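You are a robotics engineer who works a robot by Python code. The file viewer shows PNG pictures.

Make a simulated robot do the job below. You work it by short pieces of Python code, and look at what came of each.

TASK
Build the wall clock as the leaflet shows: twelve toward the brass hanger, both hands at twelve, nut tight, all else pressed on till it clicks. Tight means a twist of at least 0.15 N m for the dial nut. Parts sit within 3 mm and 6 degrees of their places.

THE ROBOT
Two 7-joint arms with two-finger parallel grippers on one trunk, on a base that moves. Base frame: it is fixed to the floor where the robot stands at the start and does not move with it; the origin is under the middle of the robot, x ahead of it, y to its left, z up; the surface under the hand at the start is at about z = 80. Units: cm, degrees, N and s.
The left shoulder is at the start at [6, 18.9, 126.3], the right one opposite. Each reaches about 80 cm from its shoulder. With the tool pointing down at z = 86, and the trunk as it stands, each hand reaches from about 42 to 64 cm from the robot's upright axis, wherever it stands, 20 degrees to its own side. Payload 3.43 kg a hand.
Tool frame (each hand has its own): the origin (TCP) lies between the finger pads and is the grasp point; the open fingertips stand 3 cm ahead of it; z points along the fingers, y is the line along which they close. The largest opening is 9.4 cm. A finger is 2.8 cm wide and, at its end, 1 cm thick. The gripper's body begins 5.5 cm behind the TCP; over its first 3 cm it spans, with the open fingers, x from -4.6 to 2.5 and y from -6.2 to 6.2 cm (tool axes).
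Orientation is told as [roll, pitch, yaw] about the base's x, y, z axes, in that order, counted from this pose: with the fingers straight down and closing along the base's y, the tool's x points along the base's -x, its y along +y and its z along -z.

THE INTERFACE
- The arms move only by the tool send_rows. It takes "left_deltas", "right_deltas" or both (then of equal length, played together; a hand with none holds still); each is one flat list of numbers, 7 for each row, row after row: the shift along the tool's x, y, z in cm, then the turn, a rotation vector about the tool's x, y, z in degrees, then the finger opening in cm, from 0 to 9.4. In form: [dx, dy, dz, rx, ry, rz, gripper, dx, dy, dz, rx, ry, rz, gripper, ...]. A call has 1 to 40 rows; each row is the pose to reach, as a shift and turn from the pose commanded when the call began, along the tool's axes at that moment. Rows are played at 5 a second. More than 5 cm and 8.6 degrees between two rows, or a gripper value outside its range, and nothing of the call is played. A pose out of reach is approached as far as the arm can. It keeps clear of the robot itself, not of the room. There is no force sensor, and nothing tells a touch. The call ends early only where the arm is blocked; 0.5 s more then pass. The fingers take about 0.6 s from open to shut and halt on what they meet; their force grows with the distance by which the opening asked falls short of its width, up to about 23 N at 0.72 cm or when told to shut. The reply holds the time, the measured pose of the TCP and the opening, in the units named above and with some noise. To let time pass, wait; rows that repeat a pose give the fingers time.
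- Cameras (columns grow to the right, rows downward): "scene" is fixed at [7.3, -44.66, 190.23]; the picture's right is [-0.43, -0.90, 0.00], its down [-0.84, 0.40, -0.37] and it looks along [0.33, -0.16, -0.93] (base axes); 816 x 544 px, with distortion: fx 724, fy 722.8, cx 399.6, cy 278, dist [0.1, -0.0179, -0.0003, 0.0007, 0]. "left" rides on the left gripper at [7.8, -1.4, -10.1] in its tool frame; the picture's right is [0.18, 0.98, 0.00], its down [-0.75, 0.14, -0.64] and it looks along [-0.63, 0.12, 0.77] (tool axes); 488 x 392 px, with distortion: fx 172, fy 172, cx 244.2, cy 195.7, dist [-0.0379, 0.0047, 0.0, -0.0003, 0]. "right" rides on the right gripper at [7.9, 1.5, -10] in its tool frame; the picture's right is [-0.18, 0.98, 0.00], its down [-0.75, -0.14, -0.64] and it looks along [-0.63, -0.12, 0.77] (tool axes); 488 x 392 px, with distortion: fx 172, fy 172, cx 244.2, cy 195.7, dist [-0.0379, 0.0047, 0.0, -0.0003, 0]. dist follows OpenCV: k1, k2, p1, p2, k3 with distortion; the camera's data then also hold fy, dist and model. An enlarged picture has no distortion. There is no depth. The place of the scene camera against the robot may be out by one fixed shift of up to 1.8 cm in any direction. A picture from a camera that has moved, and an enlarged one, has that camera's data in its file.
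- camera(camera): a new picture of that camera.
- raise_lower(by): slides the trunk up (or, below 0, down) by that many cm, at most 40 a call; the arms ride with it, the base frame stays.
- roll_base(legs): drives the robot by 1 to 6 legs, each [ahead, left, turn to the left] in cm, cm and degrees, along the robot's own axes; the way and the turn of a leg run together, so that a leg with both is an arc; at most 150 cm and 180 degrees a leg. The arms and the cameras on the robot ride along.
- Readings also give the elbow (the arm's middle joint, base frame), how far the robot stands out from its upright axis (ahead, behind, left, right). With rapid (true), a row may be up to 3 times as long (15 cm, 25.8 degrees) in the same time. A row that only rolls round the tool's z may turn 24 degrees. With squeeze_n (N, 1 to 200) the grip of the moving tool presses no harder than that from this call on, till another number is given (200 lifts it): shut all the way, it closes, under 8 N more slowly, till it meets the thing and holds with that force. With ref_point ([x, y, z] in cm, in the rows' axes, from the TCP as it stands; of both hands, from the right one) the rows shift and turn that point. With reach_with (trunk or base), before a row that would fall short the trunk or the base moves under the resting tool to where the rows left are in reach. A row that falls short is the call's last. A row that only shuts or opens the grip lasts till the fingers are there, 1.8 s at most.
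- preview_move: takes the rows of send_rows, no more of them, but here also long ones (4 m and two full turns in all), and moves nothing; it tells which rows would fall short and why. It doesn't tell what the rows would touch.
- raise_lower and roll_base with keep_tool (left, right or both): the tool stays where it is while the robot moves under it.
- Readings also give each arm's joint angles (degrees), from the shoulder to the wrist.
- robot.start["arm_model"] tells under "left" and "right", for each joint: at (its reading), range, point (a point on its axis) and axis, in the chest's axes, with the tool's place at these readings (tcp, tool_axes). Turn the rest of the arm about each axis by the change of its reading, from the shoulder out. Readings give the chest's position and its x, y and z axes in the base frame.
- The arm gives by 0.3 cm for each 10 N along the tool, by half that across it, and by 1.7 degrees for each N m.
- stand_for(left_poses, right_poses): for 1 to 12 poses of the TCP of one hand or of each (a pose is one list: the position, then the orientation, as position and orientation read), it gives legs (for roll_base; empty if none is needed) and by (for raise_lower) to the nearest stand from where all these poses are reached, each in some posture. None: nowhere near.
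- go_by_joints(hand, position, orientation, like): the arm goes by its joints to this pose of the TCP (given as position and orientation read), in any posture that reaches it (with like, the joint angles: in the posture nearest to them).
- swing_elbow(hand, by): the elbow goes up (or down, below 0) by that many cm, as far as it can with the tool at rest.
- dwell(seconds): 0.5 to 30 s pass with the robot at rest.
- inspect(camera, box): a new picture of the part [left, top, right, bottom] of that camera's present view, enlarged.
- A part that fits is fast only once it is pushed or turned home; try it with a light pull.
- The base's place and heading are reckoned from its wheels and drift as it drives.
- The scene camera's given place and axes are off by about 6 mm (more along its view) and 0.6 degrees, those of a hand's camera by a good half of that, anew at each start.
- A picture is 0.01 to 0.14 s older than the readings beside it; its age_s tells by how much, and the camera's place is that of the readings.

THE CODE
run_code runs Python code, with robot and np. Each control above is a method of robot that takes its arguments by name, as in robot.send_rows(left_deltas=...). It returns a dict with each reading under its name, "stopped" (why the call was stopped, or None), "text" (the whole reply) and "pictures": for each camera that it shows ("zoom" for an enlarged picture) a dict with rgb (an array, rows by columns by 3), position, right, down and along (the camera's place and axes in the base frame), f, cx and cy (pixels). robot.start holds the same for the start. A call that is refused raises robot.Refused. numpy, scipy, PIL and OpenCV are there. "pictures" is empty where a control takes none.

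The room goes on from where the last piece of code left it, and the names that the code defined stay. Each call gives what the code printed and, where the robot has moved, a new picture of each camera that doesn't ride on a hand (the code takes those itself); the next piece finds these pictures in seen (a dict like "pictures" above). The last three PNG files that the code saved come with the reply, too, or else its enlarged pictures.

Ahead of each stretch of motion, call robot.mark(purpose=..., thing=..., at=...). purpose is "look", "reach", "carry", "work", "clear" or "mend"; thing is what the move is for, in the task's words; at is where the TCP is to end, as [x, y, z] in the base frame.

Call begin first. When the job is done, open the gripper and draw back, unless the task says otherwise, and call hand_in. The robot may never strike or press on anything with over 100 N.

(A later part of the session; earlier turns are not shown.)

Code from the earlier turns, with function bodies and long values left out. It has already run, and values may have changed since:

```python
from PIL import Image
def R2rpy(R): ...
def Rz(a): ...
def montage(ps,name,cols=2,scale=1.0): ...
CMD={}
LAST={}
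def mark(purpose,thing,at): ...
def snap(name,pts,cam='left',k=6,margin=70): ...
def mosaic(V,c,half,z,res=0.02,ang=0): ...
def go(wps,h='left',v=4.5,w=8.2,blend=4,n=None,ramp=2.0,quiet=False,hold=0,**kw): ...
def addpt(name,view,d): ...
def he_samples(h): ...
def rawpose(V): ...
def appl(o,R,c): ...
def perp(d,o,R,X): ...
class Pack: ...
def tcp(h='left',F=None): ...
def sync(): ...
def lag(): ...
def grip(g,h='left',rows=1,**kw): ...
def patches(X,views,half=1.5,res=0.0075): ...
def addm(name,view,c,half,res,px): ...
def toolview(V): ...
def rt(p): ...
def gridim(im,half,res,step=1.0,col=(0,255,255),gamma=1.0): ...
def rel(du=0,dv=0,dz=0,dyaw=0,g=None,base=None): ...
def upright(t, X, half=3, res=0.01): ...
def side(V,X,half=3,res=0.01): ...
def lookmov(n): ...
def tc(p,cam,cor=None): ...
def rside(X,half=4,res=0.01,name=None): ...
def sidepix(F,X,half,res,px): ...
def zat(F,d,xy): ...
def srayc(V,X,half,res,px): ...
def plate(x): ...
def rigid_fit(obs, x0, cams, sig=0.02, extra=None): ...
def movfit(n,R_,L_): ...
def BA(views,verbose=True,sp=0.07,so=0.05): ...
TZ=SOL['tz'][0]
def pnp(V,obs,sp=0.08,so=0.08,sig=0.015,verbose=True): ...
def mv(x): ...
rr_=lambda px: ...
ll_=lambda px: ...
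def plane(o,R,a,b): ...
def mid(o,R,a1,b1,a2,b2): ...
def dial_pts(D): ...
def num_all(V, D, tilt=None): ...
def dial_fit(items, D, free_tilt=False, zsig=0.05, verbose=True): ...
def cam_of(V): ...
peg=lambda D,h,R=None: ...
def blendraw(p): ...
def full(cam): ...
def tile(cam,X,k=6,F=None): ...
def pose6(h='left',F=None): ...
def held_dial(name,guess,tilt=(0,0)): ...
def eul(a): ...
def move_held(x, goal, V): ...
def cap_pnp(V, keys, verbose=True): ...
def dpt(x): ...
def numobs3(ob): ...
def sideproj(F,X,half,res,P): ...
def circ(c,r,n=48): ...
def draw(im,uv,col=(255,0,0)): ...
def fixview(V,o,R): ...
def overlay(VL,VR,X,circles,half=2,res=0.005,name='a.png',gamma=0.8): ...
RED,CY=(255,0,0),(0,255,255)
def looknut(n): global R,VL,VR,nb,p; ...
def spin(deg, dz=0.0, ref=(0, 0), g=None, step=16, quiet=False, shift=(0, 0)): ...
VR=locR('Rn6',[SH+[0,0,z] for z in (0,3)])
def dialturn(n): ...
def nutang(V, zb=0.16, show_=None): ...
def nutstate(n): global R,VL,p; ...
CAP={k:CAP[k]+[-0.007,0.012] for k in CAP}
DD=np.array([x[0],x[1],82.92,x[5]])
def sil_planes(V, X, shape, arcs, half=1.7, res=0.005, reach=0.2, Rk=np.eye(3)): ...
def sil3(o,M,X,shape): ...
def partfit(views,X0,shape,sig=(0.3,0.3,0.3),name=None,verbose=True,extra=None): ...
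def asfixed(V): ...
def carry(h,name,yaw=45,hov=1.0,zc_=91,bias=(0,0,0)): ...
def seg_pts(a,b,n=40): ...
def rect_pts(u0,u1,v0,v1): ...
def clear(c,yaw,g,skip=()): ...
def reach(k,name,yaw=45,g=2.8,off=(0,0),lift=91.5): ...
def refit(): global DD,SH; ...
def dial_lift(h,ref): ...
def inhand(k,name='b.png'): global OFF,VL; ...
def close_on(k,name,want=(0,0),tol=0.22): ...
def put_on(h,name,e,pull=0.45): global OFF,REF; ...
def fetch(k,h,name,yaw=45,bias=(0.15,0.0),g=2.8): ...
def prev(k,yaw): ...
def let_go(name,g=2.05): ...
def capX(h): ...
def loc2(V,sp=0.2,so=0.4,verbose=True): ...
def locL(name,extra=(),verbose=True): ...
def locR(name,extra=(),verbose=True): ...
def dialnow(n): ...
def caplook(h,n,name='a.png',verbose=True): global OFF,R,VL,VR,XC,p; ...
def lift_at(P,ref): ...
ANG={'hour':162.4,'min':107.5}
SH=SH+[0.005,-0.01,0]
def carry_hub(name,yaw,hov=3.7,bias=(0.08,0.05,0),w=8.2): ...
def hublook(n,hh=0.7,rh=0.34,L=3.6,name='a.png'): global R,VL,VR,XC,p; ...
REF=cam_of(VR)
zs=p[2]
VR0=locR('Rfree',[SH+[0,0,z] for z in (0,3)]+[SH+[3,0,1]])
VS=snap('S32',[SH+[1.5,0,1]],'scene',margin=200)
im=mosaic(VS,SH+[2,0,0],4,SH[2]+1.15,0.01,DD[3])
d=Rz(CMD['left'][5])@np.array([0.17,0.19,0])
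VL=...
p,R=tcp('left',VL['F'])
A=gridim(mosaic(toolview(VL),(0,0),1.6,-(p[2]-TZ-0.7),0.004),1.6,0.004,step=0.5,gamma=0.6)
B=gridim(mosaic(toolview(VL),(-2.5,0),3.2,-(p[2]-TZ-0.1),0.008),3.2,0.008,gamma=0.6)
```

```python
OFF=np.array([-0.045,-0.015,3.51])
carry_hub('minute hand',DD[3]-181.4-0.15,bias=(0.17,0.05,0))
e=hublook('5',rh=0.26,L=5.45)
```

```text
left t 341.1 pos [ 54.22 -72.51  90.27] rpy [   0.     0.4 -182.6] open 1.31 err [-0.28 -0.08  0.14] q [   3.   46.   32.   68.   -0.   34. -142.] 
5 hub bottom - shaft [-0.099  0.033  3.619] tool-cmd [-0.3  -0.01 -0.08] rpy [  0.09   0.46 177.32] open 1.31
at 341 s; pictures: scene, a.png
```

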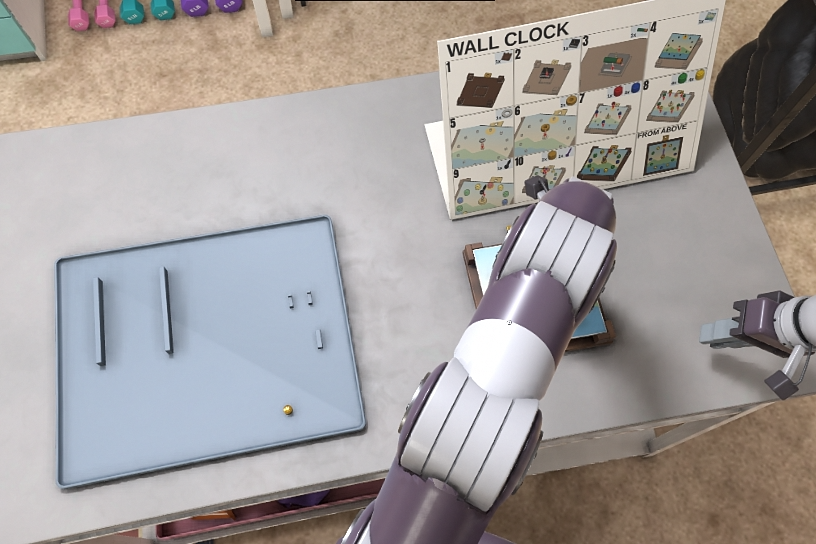

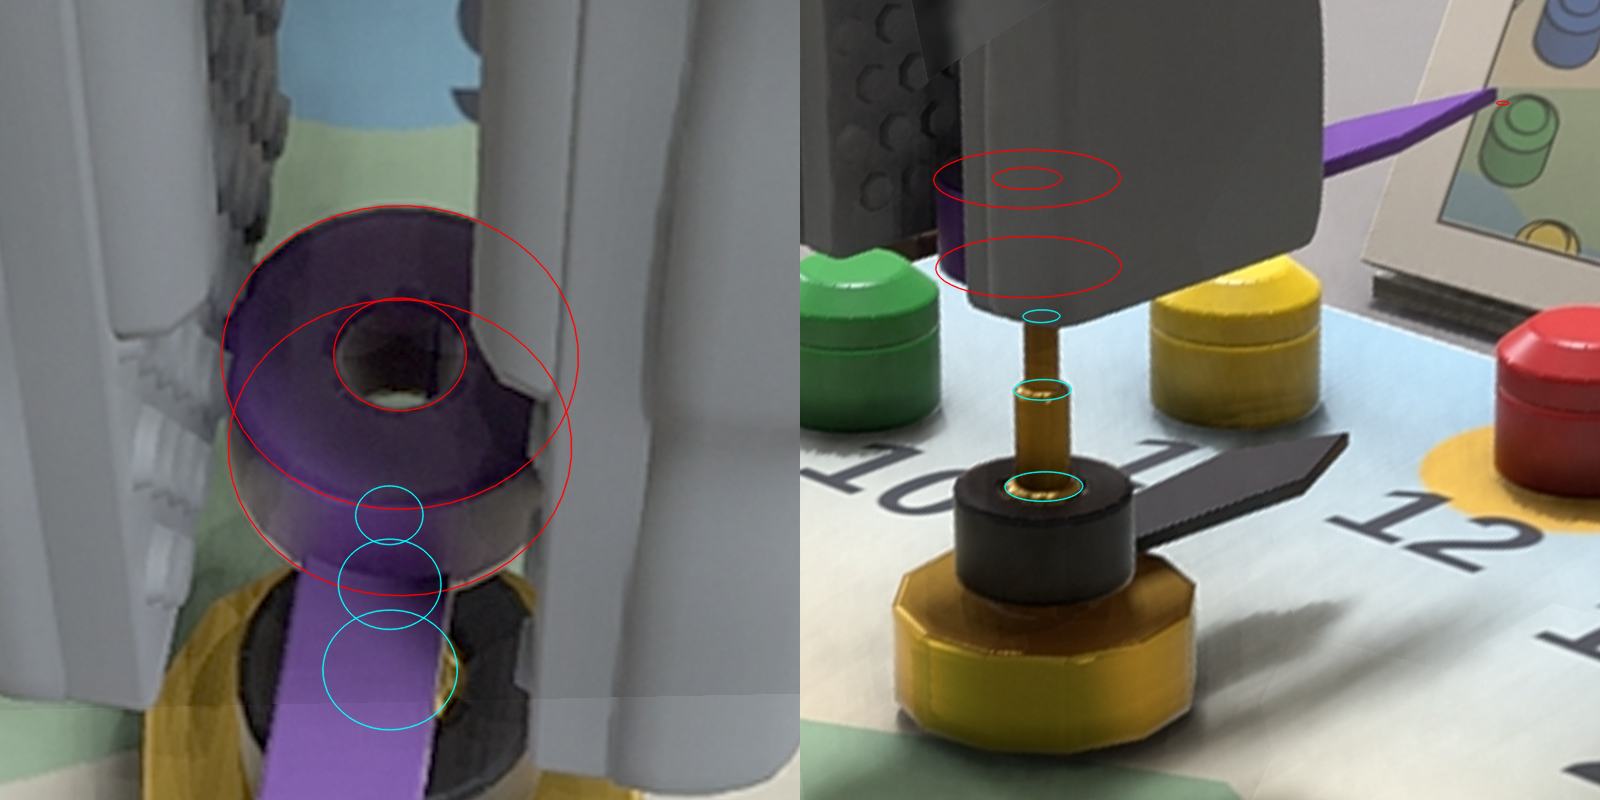

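```python
d=np.array([0.09,-0.03]); REF=cam_of(VR)
mark('carry','minute hand',rel(d[0],d[1],2.72-e[2]))
go([rel(d[0],d[1],-0.15),rel(d[0],d[1],2.72-e[2])],n=4,blend=0.05)
e=hublook('6',rh=0.26,L=5.45)
```

```text
left t 342.1 pos [ 54.44 -72.72  89.23] rpy [   0.     0.3 -182.6] open 1.31 err [-0.16 -0.26 -0.  ] q [   3.   48.   32.   66.   -0.   33. -142.] 
6 hub bottom - shaft [ 0.068 -0.041  2.656] tool-cmd [-0.22 -0.06 -0.14] rpy [  0.05   0.45 177.35] open 1.31
at 342 s; pictures: scene, a.png
```

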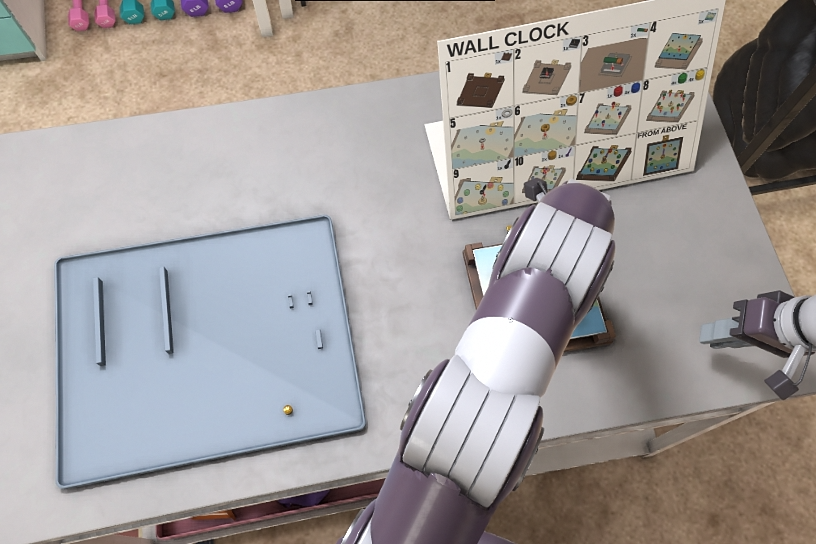

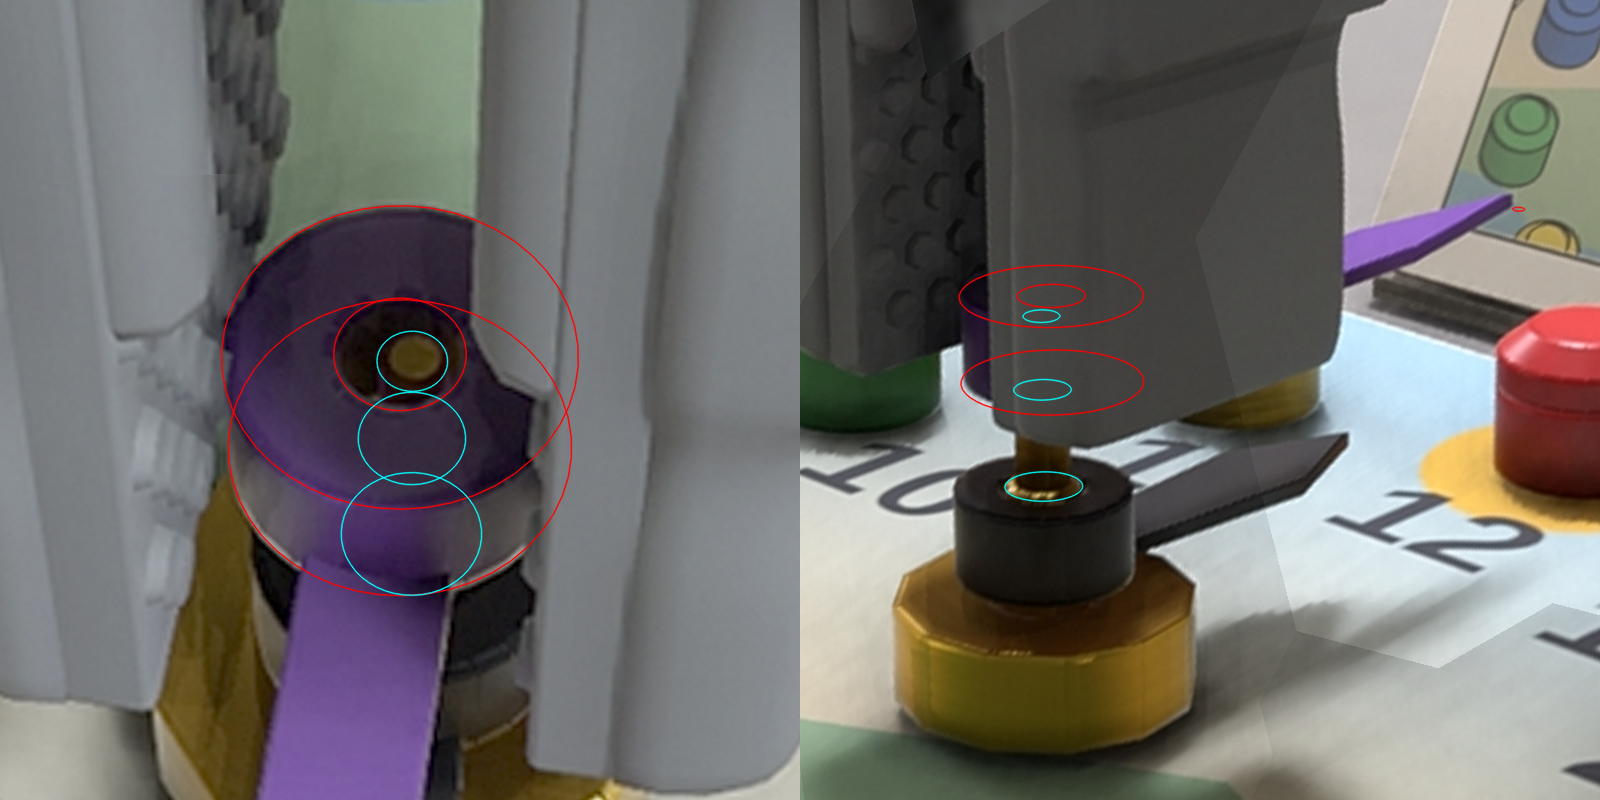

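```python
d=np.array([-0.03,0.02])
mark('carry','minute hand',rel(d[0],d[1],2.15-e[2]))
go([rel(d[0],d[1],-0.02),rel(d[0],d[1],2.15-e[2])],n=4,blend=0.02,quiet=True)
e=hublook('7',rh=0.26,L=5.45,name='b.png')
if e[2]<2.35:
    dz=1.88-e[2]-0.55
    mark('work','minute hand',rel(0,0,dz))
    go([rel(0,0,dz)],n=4)
    e=hublook('8',rh=0.26,L=5.45); print('dial',lift_at(SH,REF))
```

```text
7 hub bottom - shaft [ 0.079 -0.021  2.55 ] tool-cmd [-0.18 -0.05  0.25] rpy [  0.09   0.48 177.38] open 1.31
at 343 s; pictures: scene, b.png
```

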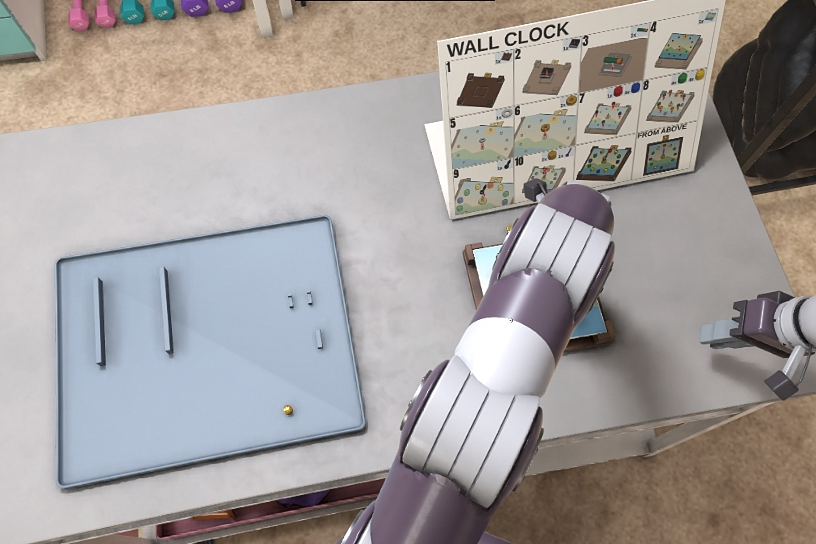

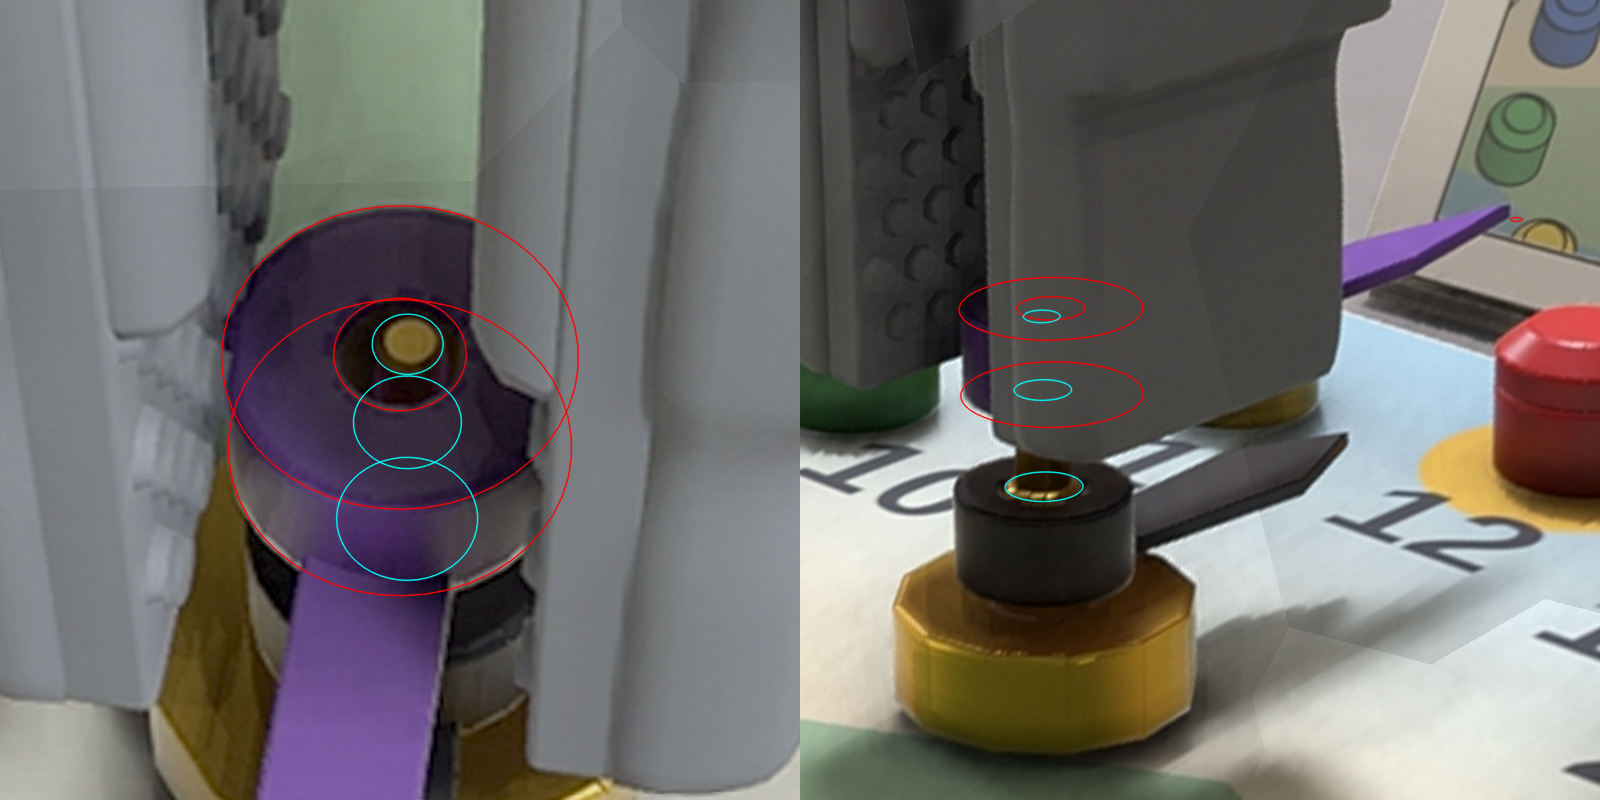

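```python
d=np.array([-0.075,0.03])
mark('mend','minute hand',rel(d[0],d[1],0))
go([rel(d[0],d[1],0.36),rel(d[0],d[1],0.0)],n=4,blend=0.02,ramp=1.0,quiet=True)
e=hublook('9',rh=0.26,L=5.45)
```

```text
9 hub bottom - shaft [0.02  0.029 2.179] tool-cmd [-0.16 -0.03 -0.12] rpy [  0.1    0.44 177.35] open 1.31
at 344 s; pictures: scene, a.png
```

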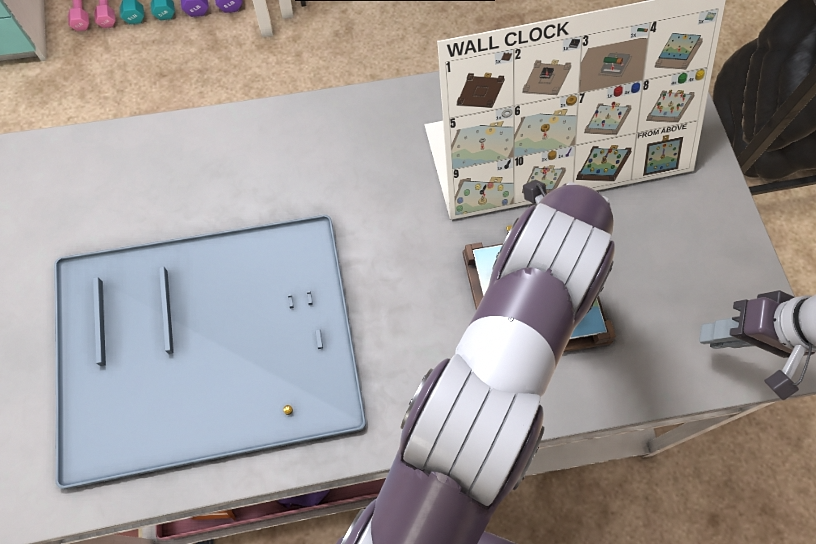

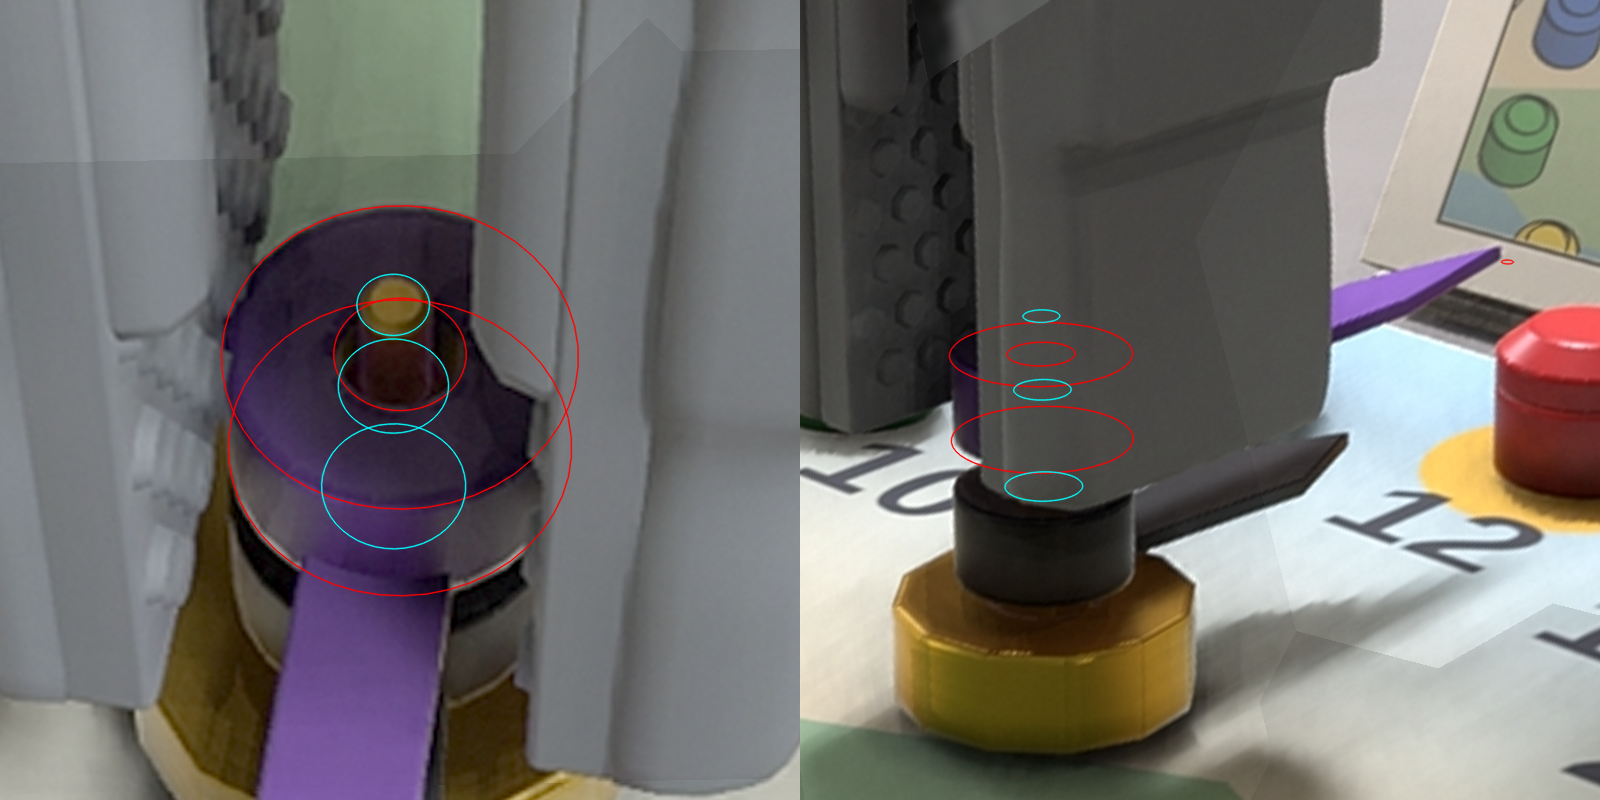

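```python
REF=cam_of(VR)
dz=1.87-e[2]-0.55
mark('work','minute hand',rel(0,0,dz))
go([rel(-0.01,-0.015,dz)],n=4,quiet=True)
e1=hublook('10',rh=0.26,L=5.45,name='b.png'); print('dial',lift_at(SH,REF))
if e1[2]<1.98:
    zs=p[2]
    go([rel(0,0,zs+0.35-CMD['left'][2])],n=3,quiet=True)
    e=hublook('11',rh=0.26,L=5.45); print('dial',lift_at(SH,REF))
```

```text
10 hub bottom - shaft [-0.02   0.004  1.846] tool-cmd [-0.2  -0.04  0.41] rpy [  0.19   0.52 177.31] open 1.31
dial [ 0.041 -0.037 -0.058]
11 hub bottom - shaft [-0.02   0.004  1.85 ] tool-cmd [-0.17 -0.03 -0.35] rpy [  0.33   0.15 177.36] open 1.31
dial [-0.063 -0.016  0.106]
at 346 s; pictures: scene, b.png, a.png
```

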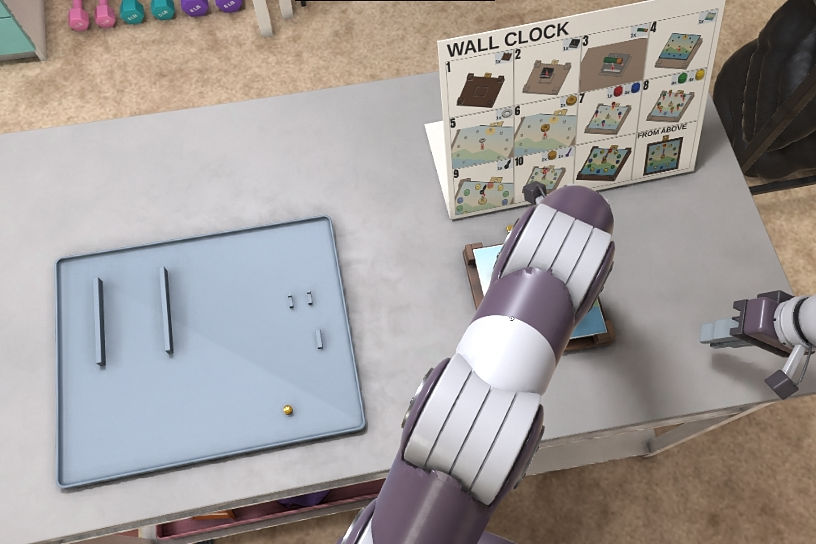

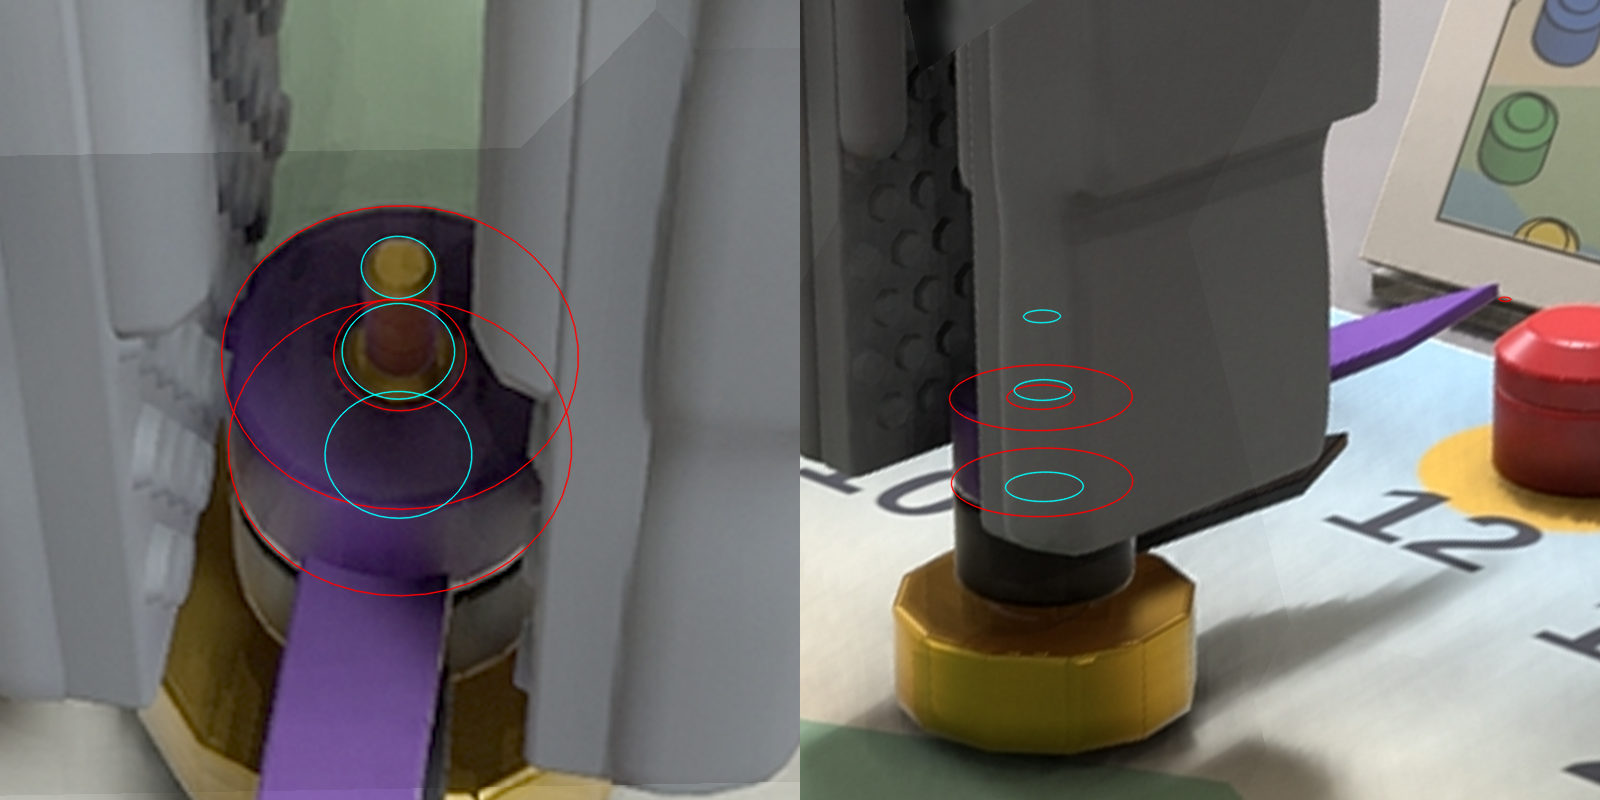

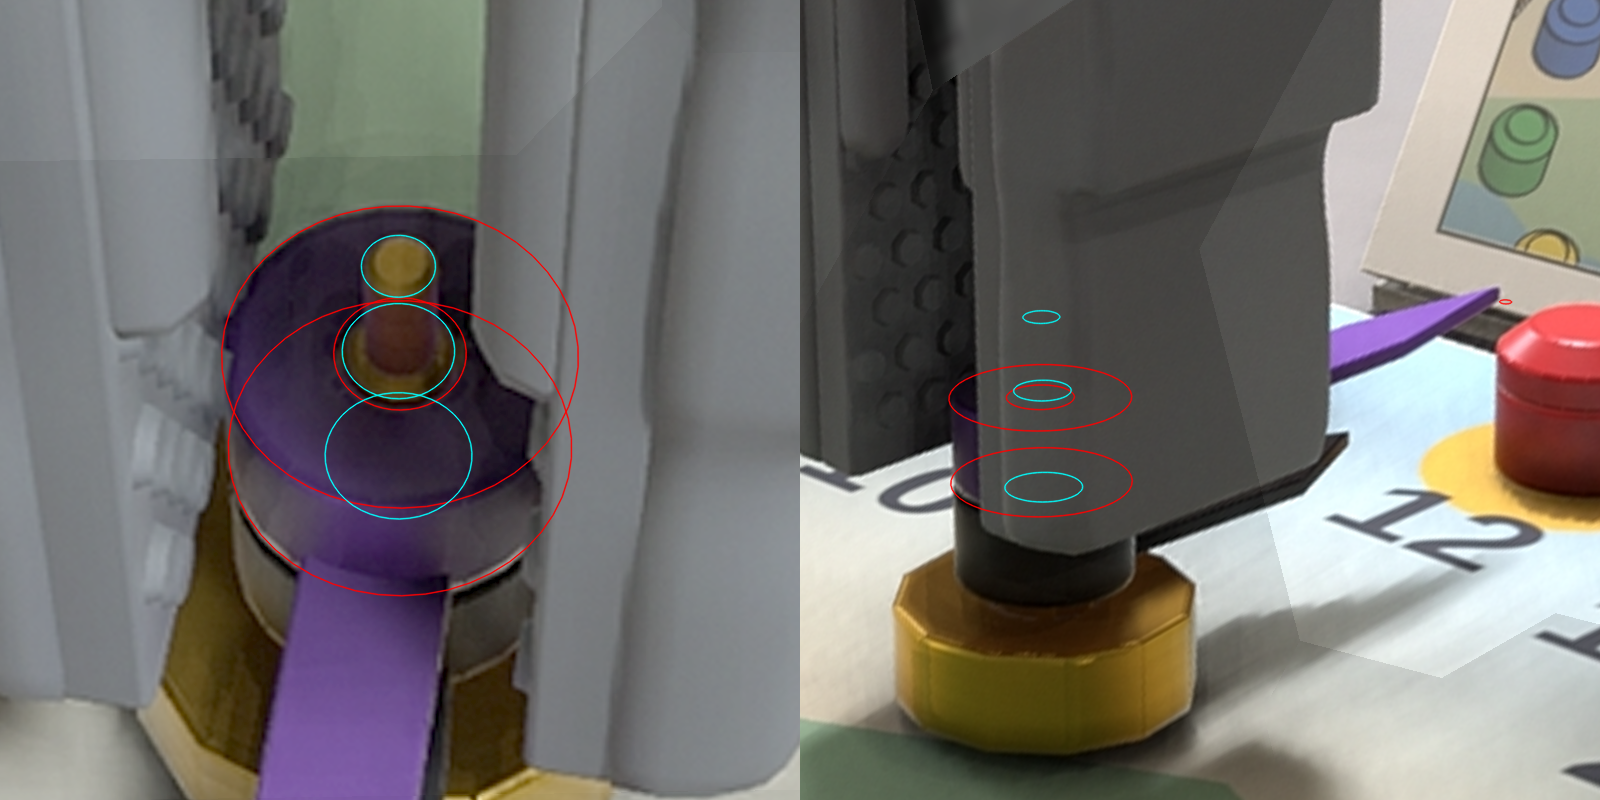

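```python
CAP['top']=np.array([43.95,-31.37]); ZG=83.83
mark('clear','minute hand',rel(0,0,-0.16))
go([rel(0,0,-0.16)],n=1,quiet=True); grip(2.6,quiet=True)
reach('top','brass top cap',-115,2.8,off=(0.28,0.05),lift=93.5)
VS=refit()
VL=snap('Lpt',[np.r_[CAP['top'],TZ+0.4]],'left',margin=110); p,R=tcp('left',VL['F']); print(p,R2rpy(R))
VR0=locR('Rfree',[SH+[0,0,z] for z in (0,3)]+[SH+[3,0,1],SH+[5,0,2]])
A=(255*(side(asfixed(VL),np.r_[CAP['top'],TZ+0.4],2,0.005)/255.)**0.7).astype(np.uint8)
for r_,z in ((0.65,0),(0.65,0.7)): draw(A,sideproj(asfixed(VL)['F'],np.r_[CAP['top'],TZ+0.4],2,0.005,circ(np.r_[CAP['top'],TZ+z],r_)),CY)
B=side(VR0,SH+[1,0,1.9],2.4,0.006)
for r_,z in ((0.14,3.2),(0.22,2.6),(0.69,1.85),(0.69,2.55)): draw(B,sideproj(VR0['F'],SH+[1,0,1.9],2.4,0.006,circ(SH+[0,0,z],r_)),CY)
montage([A,B],'a.png')
VS=snap('S33',[SH+[2.5,0,1]],'scene',margin=200)
im=mosaic(VS,SH+[2.5,0,0],4,SH[2]+1.95,0.01,DD[3]); Image.fromarray(gridim(im,4,0.01)).save('b.png')
```

```text
left t 350.7 pos [ 43.94 -31.44  83.81] rpy [   0.     0.3 -114.8] open 2.68 err [-0.29 -0.12 -0.02] q [  68.   31.   56.   94.    0.   -1. -140.] 
dial moved [-0.05 -0.02  0.   -0.01] 9
[ 43.896 -31.36   83.801] [   0.058    0.285 -114.87 ]
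 loc2 right shift [ 0.    0.02 -0.06] turn [-0.09 -0.02  0.12] numerals 4 inliers {12: 30, 1: 13, 2: 25, 3: 29, 6: 34, 7: 24, 8: 28, 9: 27, 10: 29, 11: 25, 4: 36, 5: 32}
at 351 s; pictures: scene, a.png, b.png
```

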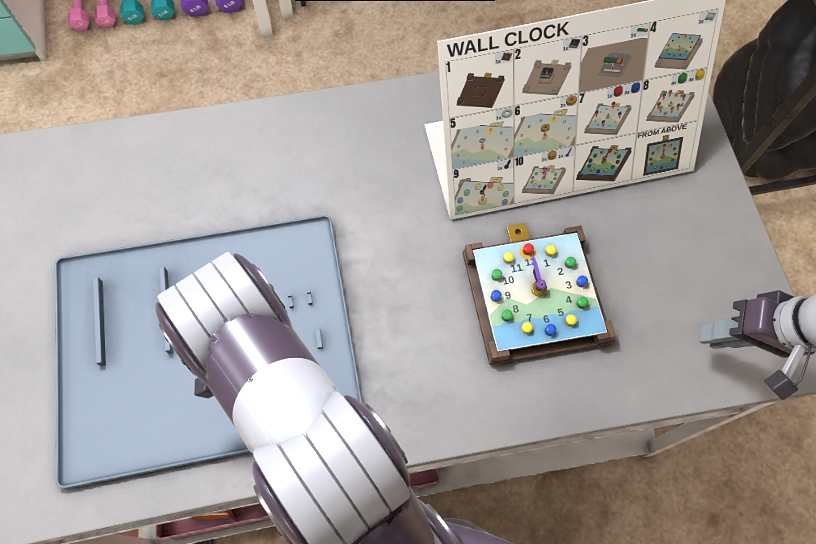

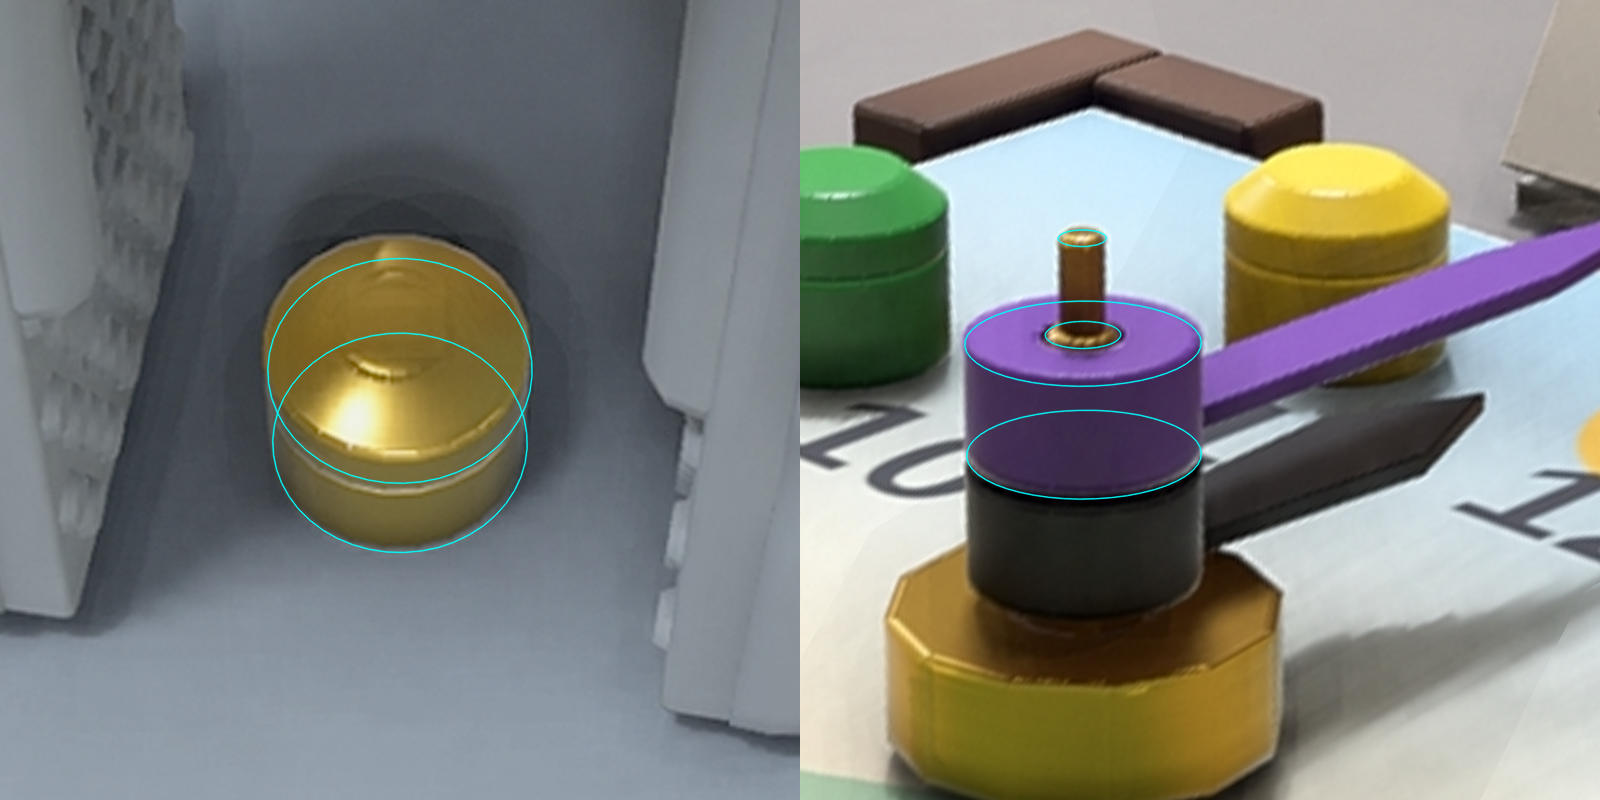

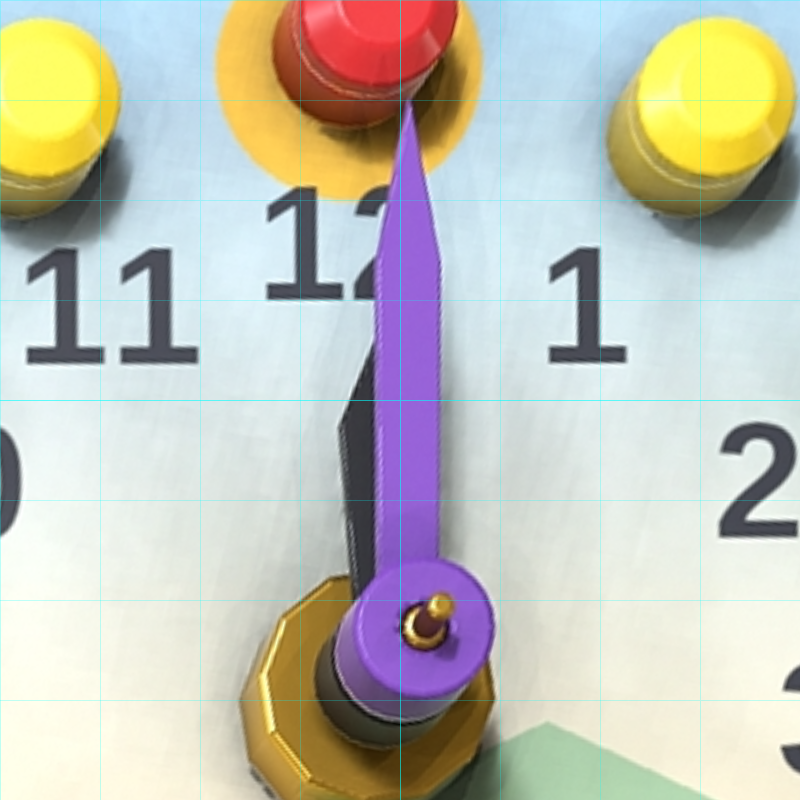

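```python
TOPSH=[(0.645,0.0),(0.65,0.9),(0.28,1.1)]
mark('reach','brass top cap',CMD['left'])
grip(0.0,quiet=True)
VL=snap('Lpt2',[np.r_[CAP['top'],TZ+0.4]],'left',margin=110); p,R=tcp('left',VL['F'])
X,_=partfit([(asfixed(VL),np.arange(150,226,3.))],np.r_[p[:2],TZ-0.02],TOPSH,(0.3,0.3,0.01),'b.png')
OFF=R.T@(X-p); print(OFF,LAST['left_opening']); assert 1.1<LAST['left_opening']<1.35 and np.hypot(*OFF[:2])<0.35
carry_hub('brass top cap',-135,hov=3.7,bias=(0.22,0.02,0))
def toplook(n,name='a.png'):
    global VL,VR,p,R,XC
    VL,p,R=locL('Lt'+n,[SH+[0,0,3]],False); VR=locR('Rt'+n,[SH+[0,0,z] for z in (2,4)],False)
    XC,ims=partfit([(VL,np.r_[np.arange(-30,15,3.),np.arange(150,226,3.)]),(VR,np.arange(130,231,3.))],p+R@OFF,TOPSH,(0.15,0.15,0.2),name,False,extra=[(SH+[0,0,3.2],0.14,CY),(SH+[0,0,2.6],0.69,CY),(SH+[0,0,1.9],0.69,CY)])
    print(n,'cap-shaft',(XC-SH).round(3),'in tool',(R.T@(XC-p)).round(3),'tool-cmd',(p-CMD['left'][:3]).round(2),'rpy',R2rpy(R).round(2),'open',LAST['left_opening'])
    return XC-SH
e=toplook('0')
```

```text
fit [ 43.869 -31.408  80.203] med 0.001 n [26]
[-0.111 -0.009  3.601] 1.21
left t 354.4 pos [ 54.32 -72.42  89.99] rpy [   0.3    0.2 -134.7] open 1.21 err [-0.23 -0.02 -0.23] q [  3.  47.  31.  68.  -0.  33. -95.] 
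0 cap-shaft [0.014 0.003 3.411] in tool [-0.015 -0.025  3.525] tool-cmd [-0.28 -0.09 -0.37] rpy [   0.29    0.24 -134.93] open 1.21
at 354 s; pictures: scene, b.png, a.png
```

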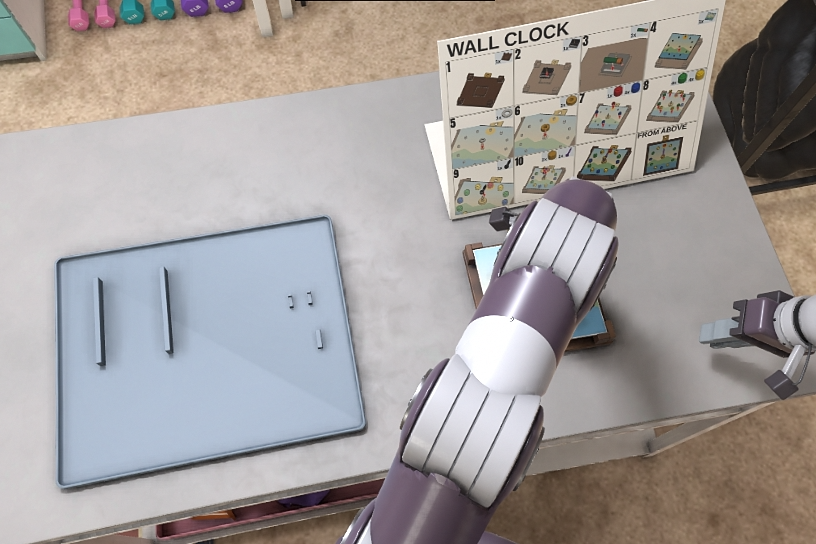

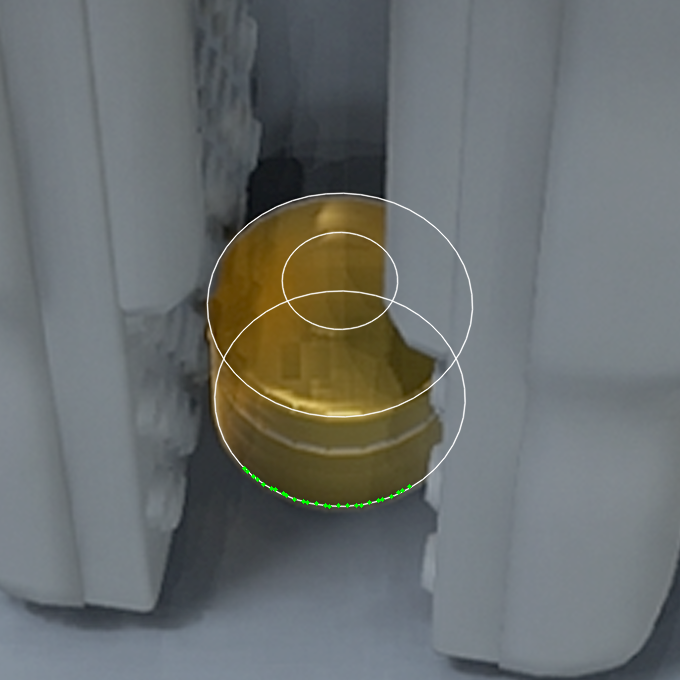

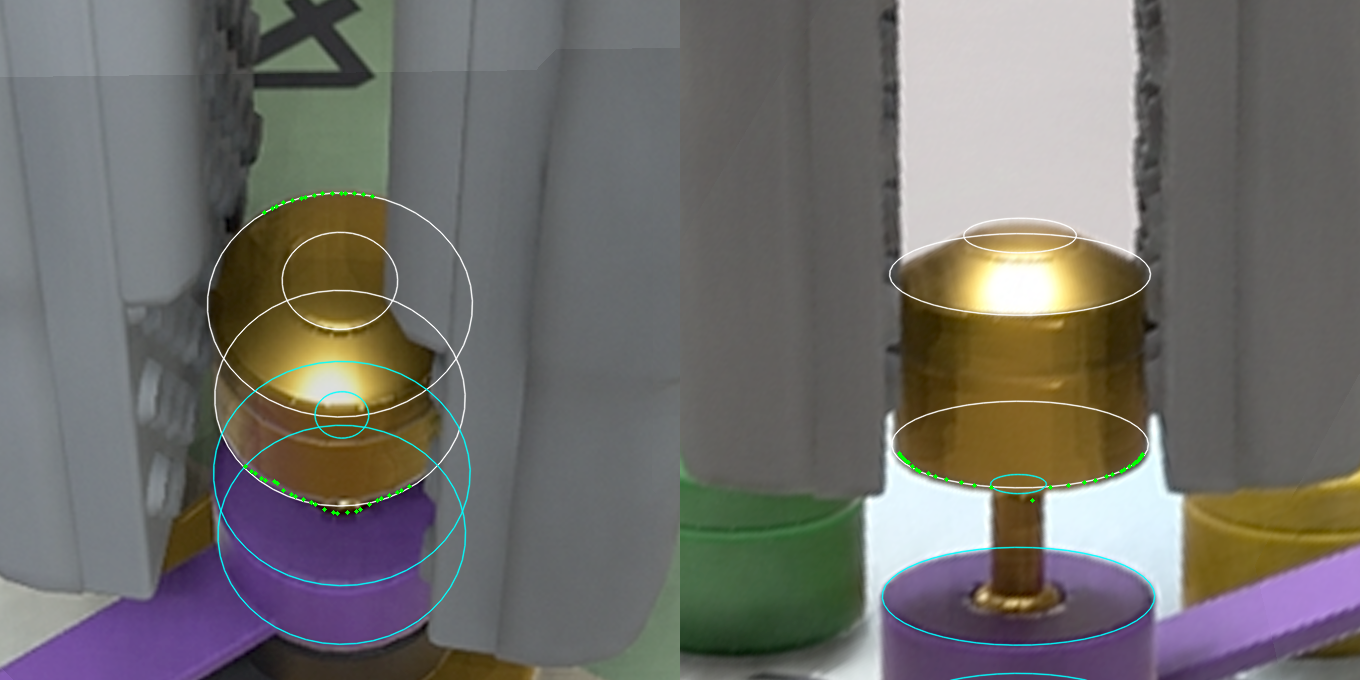

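```python
OFF=R.T@(XC-p); REF=cam_of(VR)
mark('carry','brass top cap',rel(0,0,-0.62))
go([rel(0,0,-0.62)],n=4,quiet=True)
e=toplook('1')
```

```text
1 cap-shaft [ 0.043 -0.001  2.874] in tool [-0.029 -0.024  3.535] tool-cmd [-0.25 -0.09 -0.27] rpy [   0.19    0.3  -134.95] open 1.21
at 355 s; pictures: scene, a.png
```

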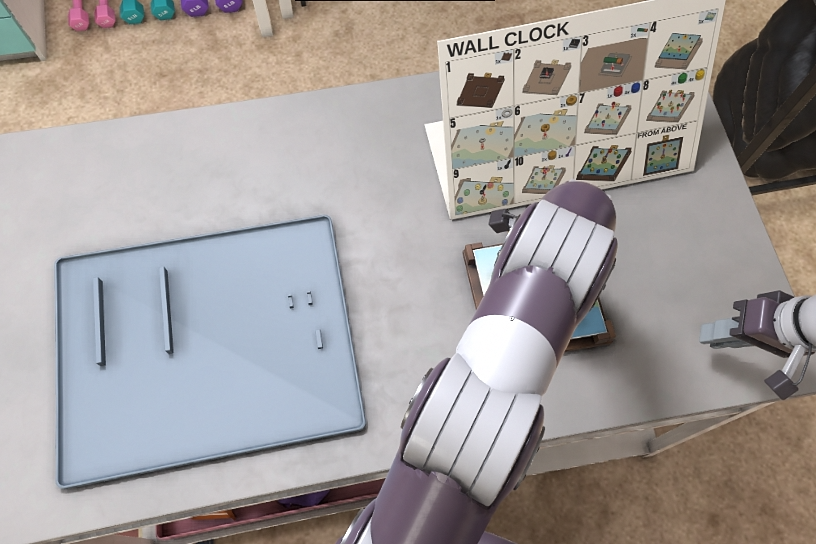

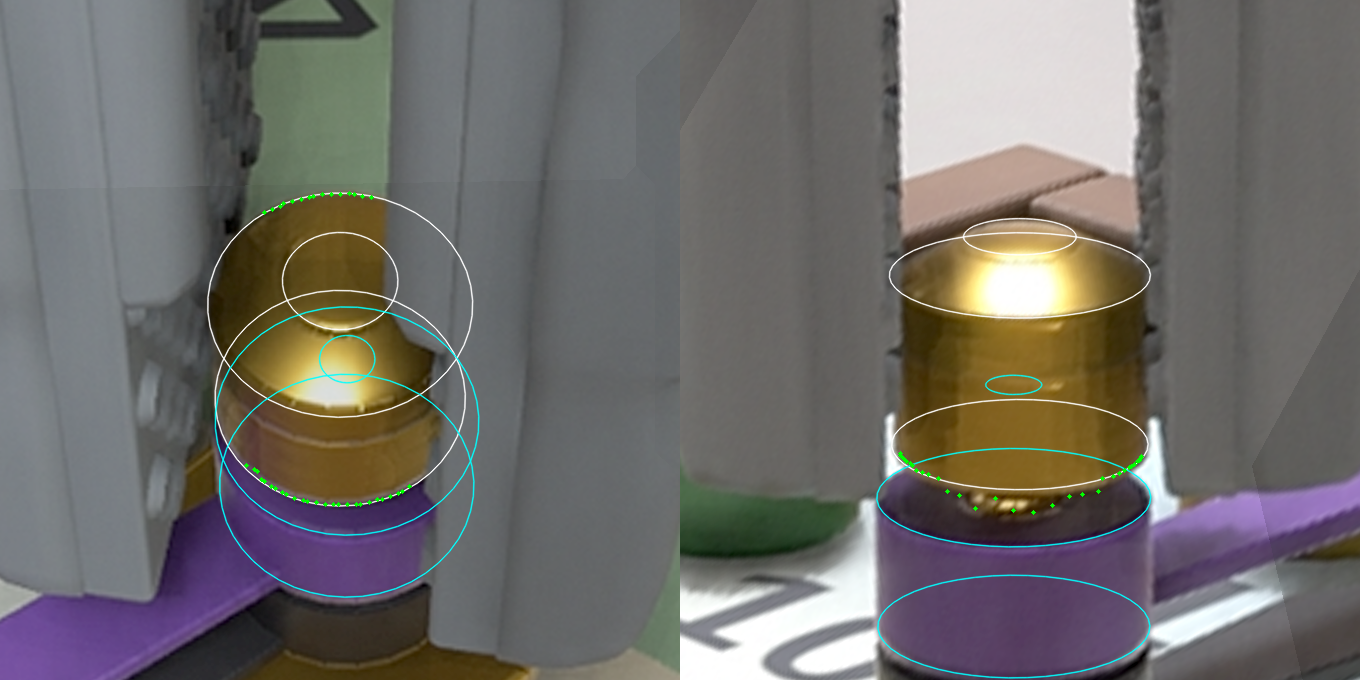

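```python
mark('work','brass top cap',rel(-0.02,0,-0.85))
go([rel(-0.02,0,-0.85)],n=4,quiet=True)
e1=toplook('2','b.png'); print('dial',lift_at(SH,REF))
if e1[2]<2.76:
    zs=p[2]
    go([rel(0,0,zs+0.42-CMD['left'][2])],n=3,quiet=True)
    e=toplook('3'); print('dial',lift_at(SH,REF))
```

```text
2 cap-shaft [-0.007  0.001  2.622] in tool [-0.062 -0.023  3.587] tool-cmd [-0.26 -0.07  0.38] rpy [   0.34    0.4  -134.93] open 1.21
dial [ 0.076 -0.071 -0.053]
3 cap-shaft [-0.002 -0.006  2.615] in tool [-0.064 -0.015  3.572] tool-cmd [-0.26 -0.06 -0.44] rpy [   0.44    0.28 -135.15] open 1.21
dial [0.037 0.012 0.095]
at 357 s; pictures: scene, b.png, a.png
```

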